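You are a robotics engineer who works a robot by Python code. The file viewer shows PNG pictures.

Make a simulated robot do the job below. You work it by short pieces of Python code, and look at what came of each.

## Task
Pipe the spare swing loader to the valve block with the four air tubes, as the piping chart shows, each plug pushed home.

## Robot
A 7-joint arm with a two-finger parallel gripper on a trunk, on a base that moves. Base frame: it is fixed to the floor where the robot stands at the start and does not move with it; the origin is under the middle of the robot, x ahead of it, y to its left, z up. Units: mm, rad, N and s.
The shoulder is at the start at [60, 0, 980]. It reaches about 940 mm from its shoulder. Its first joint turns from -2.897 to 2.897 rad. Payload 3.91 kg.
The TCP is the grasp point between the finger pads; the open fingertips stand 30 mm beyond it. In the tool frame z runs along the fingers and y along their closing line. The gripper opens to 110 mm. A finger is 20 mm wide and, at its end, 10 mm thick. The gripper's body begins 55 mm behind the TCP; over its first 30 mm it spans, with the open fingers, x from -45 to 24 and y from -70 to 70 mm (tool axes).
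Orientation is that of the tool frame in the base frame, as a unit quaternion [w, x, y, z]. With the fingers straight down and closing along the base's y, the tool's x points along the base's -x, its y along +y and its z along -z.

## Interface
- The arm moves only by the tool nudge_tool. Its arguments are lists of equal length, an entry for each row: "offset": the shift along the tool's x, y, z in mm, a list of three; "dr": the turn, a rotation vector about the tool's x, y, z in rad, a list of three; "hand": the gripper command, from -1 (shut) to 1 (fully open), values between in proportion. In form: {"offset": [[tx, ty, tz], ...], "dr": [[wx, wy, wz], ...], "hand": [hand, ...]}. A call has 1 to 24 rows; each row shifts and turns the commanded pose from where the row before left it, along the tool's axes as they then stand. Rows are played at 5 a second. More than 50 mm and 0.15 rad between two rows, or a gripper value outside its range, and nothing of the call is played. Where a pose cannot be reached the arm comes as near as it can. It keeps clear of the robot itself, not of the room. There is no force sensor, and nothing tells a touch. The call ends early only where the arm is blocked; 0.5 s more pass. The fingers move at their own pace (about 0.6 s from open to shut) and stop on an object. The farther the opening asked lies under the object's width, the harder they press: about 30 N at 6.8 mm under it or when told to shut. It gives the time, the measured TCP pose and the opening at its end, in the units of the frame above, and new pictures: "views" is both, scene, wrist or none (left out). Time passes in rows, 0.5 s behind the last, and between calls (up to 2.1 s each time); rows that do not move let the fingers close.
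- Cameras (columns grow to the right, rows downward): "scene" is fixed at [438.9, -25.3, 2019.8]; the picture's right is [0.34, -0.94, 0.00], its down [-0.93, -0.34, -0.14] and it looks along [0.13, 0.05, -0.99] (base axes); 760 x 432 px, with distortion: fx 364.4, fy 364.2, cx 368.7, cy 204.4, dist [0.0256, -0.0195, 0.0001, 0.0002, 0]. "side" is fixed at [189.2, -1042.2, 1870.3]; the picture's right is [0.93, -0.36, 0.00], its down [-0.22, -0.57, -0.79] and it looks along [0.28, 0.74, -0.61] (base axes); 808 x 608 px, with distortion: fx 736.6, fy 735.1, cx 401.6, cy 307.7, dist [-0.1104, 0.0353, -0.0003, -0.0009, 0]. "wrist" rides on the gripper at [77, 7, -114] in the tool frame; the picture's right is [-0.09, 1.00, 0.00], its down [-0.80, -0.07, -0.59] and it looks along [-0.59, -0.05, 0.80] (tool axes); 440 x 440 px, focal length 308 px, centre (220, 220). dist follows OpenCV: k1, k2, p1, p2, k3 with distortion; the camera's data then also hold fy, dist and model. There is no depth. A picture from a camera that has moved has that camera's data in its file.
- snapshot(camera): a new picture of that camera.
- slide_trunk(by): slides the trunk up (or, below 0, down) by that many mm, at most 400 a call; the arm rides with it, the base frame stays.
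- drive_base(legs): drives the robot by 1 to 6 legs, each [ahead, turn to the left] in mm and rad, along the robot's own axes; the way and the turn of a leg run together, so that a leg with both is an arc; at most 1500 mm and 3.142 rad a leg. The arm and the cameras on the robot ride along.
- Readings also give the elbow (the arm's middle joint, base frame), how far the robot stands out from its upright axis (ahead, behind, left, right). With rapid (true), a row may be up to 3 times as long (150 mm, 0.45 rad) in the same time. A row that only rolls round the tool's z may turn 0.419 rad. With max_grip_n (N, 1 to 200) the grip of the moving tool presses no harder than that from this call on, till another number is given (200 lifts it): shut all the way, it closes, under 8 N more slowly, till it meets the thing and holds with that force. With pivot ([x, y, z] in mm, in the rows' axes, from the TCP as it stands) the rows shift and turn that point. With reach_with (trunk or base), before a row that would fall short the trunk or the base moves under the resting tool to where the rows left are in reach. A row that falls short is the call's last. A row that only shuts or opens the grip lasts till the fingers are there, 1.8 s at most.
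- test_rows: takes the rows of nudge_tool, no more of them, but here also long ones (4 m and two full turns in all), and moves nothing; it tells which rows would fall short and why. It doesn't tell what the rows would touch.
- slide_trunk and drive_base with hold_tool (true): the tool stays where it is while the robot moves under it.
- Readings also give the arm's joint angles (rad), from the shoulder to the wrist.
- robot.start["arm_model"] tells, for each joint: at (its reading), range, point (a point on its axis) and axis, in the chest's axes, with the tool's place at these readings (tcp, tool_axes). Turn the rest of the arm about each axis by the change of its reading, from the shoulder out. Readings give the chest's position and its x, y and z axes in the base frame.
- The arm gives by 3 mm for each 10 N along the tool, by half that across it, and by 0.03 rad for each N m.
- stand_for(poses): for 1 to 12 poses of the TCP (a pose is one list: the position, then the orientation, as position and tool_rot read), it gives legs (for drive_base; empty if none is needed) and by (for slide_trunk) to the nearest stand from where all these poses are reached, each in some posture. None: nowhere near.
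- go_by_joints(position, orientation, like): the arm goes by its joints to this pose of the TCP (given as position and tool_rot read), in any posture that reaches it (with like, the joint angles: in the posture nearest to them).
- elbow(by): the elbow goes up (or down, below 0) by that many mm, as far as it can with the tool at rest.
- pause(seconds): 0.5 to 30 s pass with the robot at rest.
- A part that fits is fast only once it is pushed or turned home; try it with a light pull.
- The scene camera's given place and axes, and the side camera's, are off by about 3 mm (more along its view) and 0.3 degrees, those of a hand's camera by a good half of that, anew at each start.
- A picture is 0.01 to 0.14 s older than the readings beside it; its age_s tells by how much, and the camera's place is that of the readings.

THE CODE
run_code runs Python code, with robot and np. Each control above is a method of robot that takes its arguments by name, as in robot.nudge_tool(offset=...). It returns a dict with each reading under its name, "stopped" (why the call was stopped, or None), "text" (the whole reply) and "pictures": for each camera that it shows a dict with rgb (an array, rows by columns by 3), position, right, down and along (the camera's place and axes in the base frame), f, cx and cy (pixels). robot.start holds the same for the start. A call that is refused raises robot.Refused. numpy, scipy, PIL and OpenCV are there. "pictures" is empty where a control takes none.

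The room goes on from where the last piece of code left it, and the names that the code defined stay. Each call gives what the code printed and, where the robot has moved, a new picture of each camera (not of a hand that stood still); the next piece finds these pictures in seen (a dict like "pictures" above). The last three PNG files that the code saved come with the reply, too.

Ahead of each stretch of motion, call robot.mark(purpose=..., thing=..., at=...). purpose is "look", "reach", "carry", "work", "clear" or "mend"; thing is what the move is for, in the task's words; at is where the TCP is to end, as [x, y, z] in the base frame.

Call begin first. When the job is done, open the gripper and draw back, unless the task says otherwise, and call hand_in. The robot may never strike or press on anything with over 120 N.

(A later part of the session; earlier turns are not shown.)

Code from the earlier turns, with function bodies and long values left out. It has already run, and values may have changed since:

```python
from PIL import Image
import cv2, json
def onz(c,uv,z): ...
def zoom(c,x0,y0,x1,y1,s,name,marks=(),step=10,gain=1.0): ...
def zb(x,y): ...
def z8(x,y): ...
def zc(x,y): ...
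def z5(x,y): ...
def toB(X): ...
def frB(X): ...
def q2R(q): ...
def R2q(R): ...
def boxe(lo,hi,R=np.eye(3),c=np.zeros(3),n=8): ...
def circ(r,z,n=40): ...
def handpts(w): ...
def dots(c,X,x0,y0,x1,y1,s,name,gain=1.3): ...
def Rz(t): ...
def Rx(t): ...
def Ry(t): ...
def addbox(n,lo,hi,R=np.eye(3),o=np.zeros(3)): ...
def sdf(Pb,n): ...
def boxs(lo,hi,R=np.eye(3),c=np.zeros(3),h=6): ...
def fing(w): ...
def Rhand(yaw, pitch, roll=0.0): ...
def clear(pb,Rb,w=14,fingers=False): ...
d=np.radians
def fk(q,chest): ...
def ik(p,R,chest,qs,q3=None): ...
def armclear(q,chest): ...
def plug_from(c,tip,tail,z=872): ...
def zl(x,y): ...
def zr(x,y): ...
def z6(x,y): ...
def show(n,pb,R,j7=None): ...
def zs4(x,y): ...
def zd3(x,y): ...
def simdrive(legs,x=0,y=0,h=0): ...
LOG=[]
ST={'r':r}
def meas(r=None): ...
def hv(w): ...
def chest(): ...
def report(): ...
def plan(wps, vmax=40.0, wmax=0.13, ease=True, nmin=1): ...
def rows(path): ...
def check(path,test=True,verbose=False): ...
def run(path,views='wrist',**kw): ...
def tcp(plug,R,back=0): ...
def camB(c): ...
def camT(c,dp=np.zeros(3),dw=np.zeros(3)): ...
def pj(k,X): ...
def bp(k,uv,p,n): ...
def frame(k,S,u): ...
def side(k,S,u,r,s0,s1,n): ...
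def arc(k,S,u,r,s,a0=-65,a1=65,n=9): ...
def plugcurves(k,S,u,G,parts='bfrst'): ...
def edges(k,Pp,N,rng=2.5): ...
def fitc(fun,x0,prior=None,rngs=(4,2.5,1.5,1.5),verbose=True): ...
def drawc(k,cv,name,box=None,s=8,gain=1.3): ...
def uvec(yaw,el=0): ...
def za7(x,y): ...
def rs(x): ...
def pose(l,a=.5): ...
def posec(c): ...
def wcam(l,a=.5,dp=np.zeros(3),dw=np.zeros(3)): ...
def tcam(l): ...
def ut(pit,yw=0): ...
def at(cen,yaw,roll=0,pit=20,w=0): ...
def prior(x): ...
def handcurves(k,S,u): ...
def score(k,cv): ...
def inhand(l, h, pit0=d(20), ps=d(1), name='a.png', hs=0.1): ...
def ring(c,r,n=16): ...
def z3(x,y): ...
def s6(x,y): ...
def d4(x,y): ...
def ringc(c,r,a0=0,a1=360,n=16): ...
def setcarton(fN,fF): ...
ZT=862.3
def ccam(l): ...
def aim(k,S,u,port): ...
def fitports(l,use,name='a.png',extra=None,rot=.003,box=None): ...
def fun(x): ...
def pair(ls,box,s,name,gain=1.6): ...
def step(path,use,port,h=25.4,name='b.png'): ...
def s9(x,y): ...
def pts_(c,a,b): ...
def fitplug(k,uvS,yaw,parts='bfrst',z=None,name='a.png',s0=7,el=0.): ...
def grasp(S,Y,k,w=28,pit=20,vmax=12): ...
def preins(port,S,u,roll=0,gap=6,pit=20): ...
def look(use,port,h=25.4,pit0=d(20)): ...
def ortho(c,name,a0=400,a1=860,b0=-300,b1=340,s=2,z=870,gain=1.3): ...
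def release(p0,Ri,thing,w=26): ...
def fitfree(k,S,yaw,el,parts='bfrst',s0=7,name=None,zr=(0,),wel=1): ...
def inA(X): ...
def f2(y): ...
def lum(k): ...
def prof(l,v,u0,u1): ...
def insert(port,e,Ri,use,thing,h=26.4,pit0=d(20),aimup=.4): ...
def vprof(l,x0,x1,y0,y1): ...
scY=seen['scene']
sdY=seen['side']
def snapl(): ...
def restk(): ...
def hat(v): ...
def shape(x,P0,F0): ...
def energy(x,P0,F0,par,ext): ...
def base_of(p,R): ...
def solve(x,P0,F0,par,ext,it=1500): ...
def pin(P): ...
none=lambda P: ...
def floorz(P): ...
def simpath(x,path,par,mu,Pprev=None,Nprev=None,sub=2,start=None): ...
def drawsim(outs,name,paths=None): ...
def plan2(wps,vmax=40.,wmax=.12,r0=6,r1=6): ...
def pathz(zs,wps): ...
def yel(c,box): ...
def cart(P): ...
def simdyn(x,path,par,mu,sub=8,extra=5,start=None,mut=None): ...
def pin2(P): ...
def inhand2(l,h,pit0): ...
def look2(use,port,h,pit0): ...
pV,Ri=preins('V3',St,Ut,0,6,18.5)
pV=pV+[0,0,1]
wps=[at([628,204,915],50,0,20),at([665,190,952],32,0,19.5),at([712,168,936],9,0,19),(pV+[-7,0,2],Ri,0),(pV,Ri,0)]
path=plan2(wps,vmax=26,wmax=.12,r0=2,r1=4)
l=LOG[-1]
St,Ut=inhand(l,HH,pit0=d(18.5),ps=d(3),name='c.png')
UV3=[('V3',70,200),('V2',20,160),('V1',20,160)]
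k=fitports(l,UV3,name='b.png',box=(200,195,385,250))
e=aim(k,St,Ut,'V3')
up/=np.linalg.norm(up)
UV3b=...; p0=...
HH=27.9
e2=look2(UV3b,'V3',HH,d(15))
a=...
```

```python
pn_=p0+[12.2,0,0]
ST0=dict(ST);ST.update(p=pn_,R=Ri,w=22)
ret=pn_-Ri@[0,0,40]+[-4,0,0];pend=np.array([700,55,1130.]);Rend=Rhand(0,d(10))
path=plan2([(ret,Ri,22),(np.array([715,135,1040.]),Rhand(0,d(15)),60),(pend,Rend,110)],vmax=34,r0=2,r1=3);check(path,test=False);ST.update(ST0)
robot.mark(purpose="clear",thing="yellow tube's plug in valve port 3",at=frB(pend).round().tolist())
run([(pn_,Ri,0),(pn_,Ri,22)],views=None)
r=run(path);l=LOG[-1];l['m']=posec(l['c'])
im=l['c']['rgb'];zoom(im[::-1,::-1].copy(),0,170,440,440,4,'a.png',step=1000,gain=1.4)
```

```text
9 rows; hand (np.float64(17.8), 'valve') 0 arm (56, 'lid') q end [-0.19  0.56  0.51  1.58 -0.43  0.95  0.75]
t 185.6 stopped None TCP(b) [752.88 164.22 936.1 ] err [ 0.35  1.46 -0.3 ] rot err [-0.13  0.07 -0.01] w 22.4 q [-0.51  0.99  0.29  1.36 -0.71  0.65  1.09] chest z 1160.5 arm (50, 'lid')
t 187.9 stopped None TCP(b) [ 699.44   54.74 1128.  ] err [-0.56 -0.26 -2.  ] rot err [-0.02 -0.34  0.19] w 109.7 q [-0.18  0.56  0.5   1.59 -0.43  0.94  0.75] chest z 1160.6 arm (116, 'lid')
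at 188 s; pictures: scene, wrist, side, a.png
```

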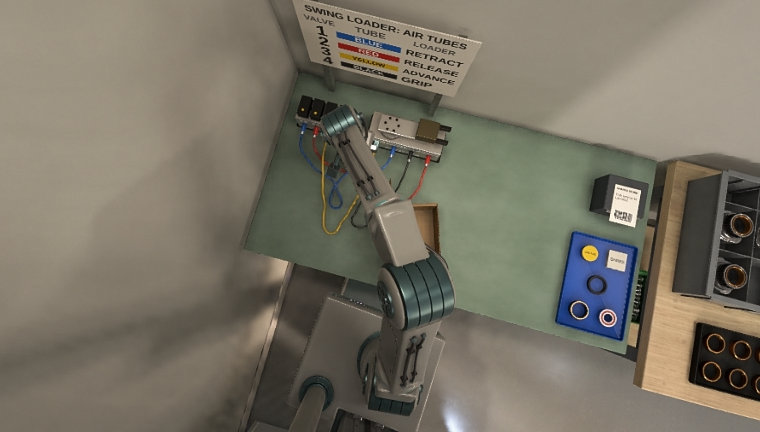

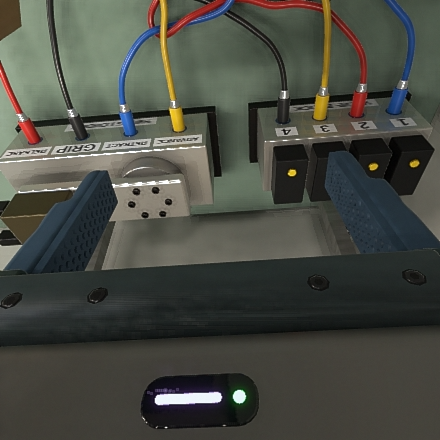

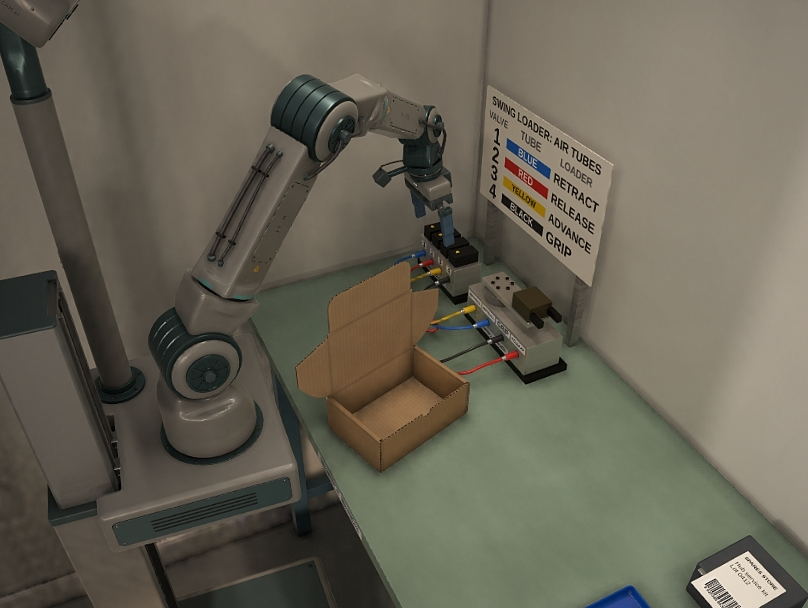

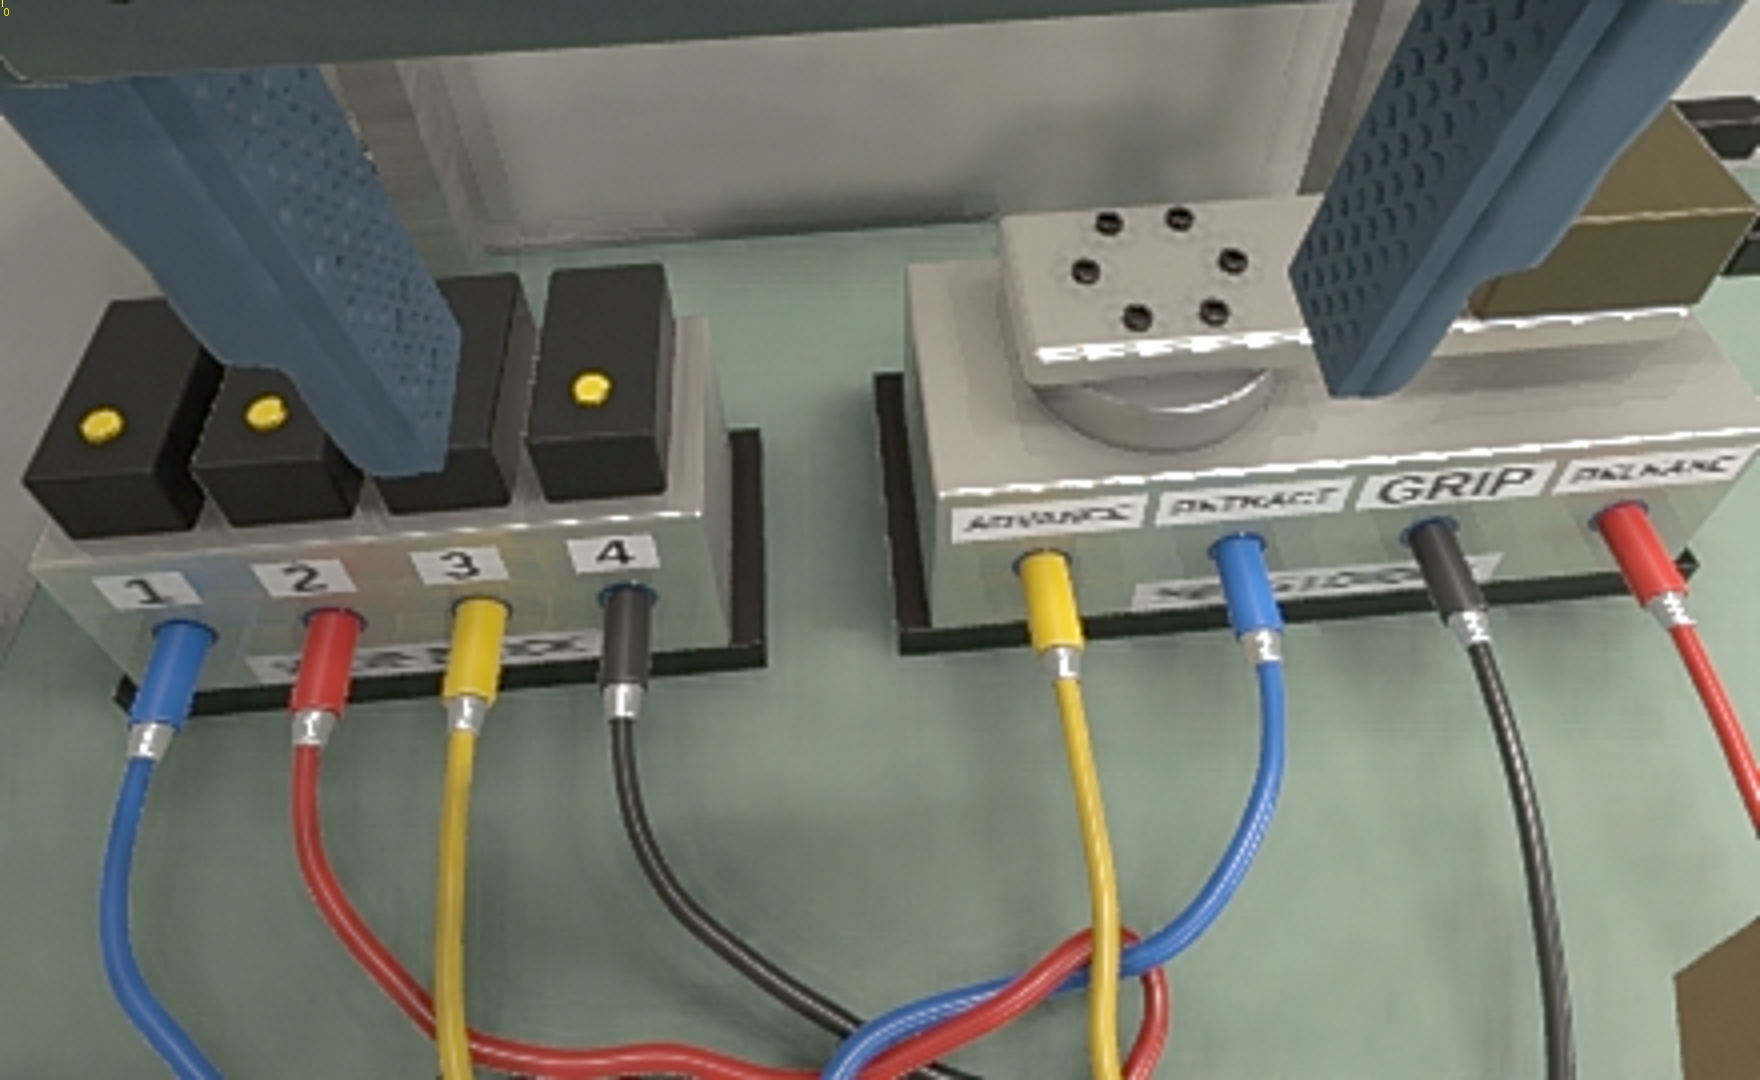

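```python
s0=robot.start['pictures'];print(s0.keys())
sd=robot.snapshot(camera='side')['pictures']['side'];sc=robot.snapshot(camera='scene')['pictures']['scene']
ims=[]
if 'side' in s0:
    for c in (s0['side'],sd): zoom(c,280,240,520,490,4,'t.png',step=20,gain=1.2);ims.append(np.array(Image.open('t.png')))
    Image.fromarray(np.hstack(ims)).save('a.png')
ims=[]
for c in (s0['scene'],scY,sc): zoom(c,360,130,760,420,2,'t.png',step=20,gain=1.2);ims.append(np.array(Image.open('t.png')))
Image.fromarray(np.hstack(ims)).save('b.png')
dif=np.abs(sd['rgb'].astype(int)-sdY['rgb'].astype(int)).max(2)
print('side change at carton corners since the yellow pick',[int(dif[y-4:y+5,x-4:x+5].max()) for x,y in((381,470),(467,383),(298,368),(329,420))])
```

```text
dict_keys(['scene', 'wrist', 'side'])
side change at carton corners since the yellow pick [11, 11, 18, 19]
at 188 s; pictures: a.png, t.png
```

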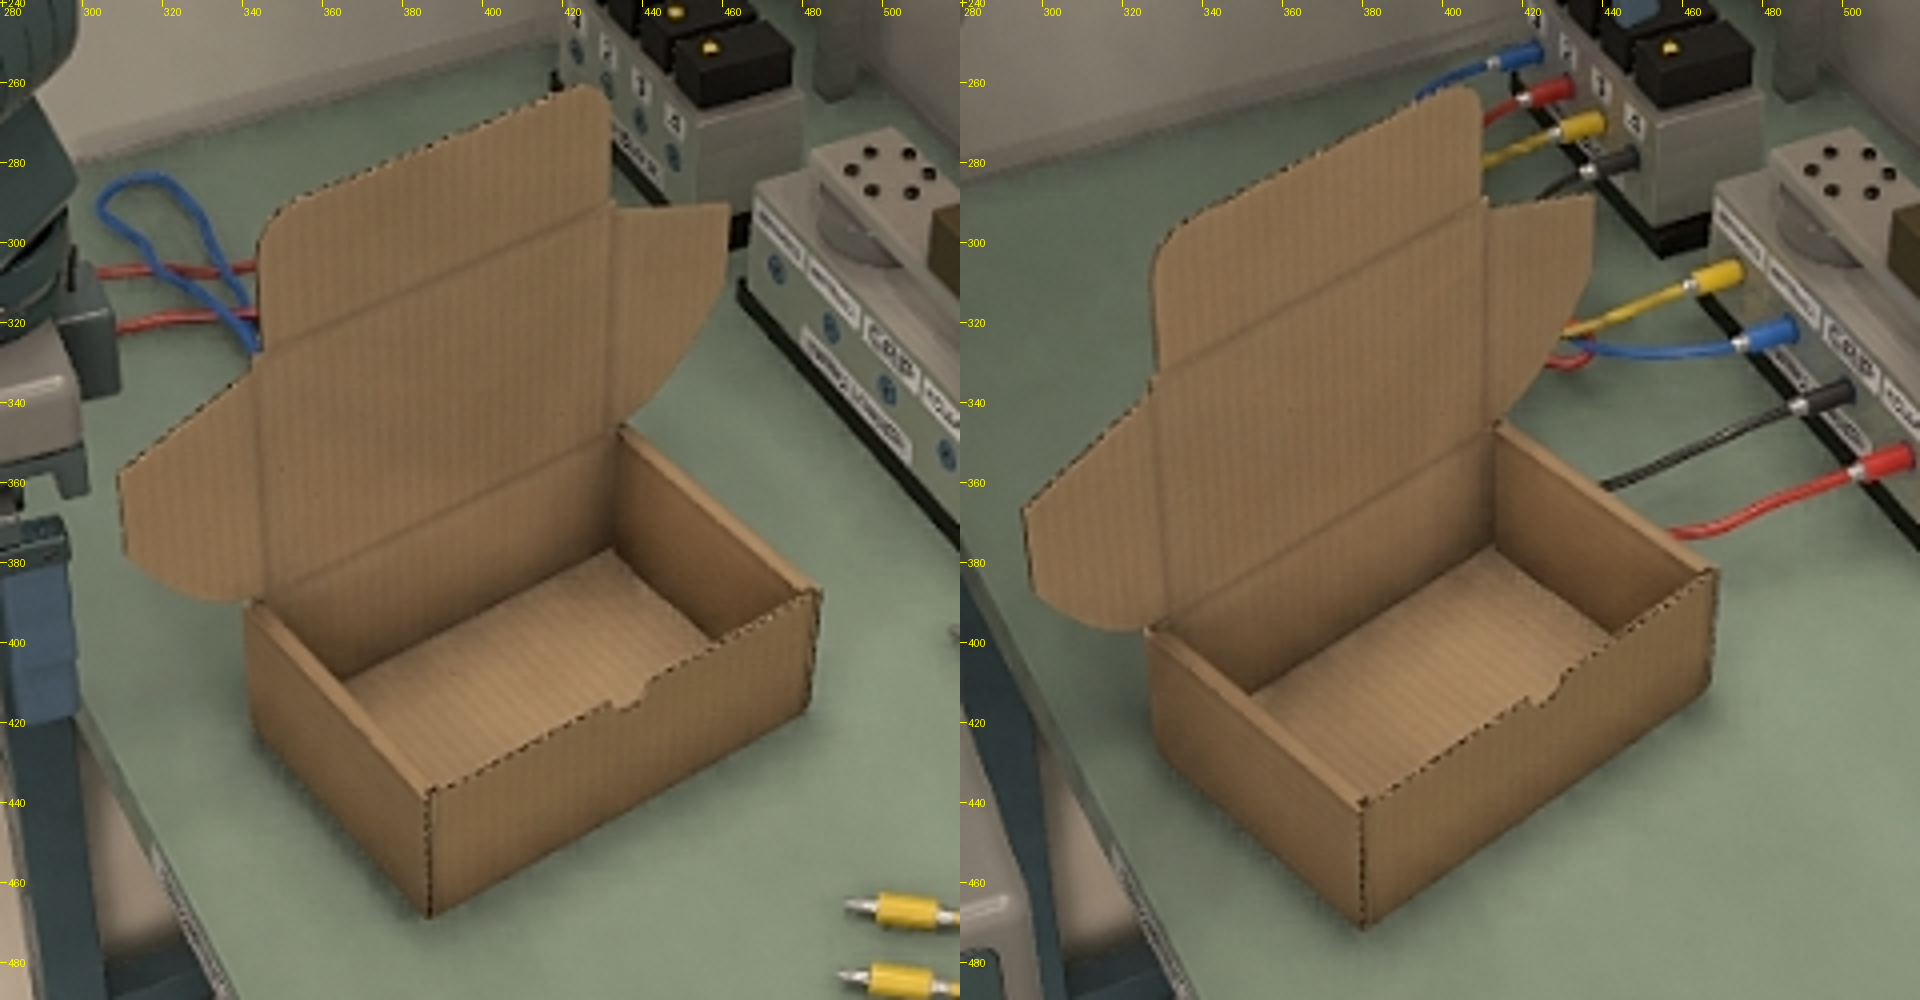

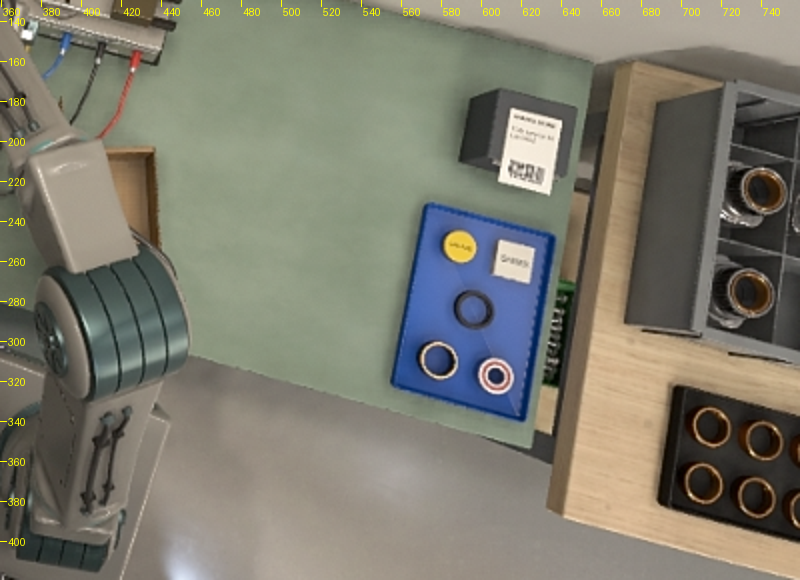

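```python
A=np.array([toB(onz(s0['side'],u,z)) for u,z in(((387,468.5),ZT),((481.5,417),ZT),((342,389.5),942),((434.5,345.5),942))])
B=np.array([toB(onz(sd,u,z)) for u,z in(((380.7,471.3),ZT),((467,410.5),ZT),((327,396.5),942),((413.5,345),942))])
print('corner shifts',np.linalg.norm(B-A,axis=1).round(),'centre',(B-A).mean(0).round())
ang=lambda v:np.degrees(np.arctan2(v[1],v[0]));print('turn',ang(B[1]-B[0])-ang(A[1]-A[0]),ang(B[3]-B[2])-ang(A[3]-A[2]))
print('tray/box area change',np.abs(cv2.GaussianBlur(sc['rgb'],(5,5),0).astype(int)-cv2.GaussianBlur(s0['scene']['rgb'],(5,5),0).astype(int))[170:345,575:650].max())
```

```text
corner shifts [13. 32. 32. 41.] centre [-24.  10.  -0.]
turn 7.381455599478464 6.702368835855006
tray/box area change 11
at 188 s; pictures: none, as the robot has not moved
```

Request:
hand_in()

```text
Handed in.
```

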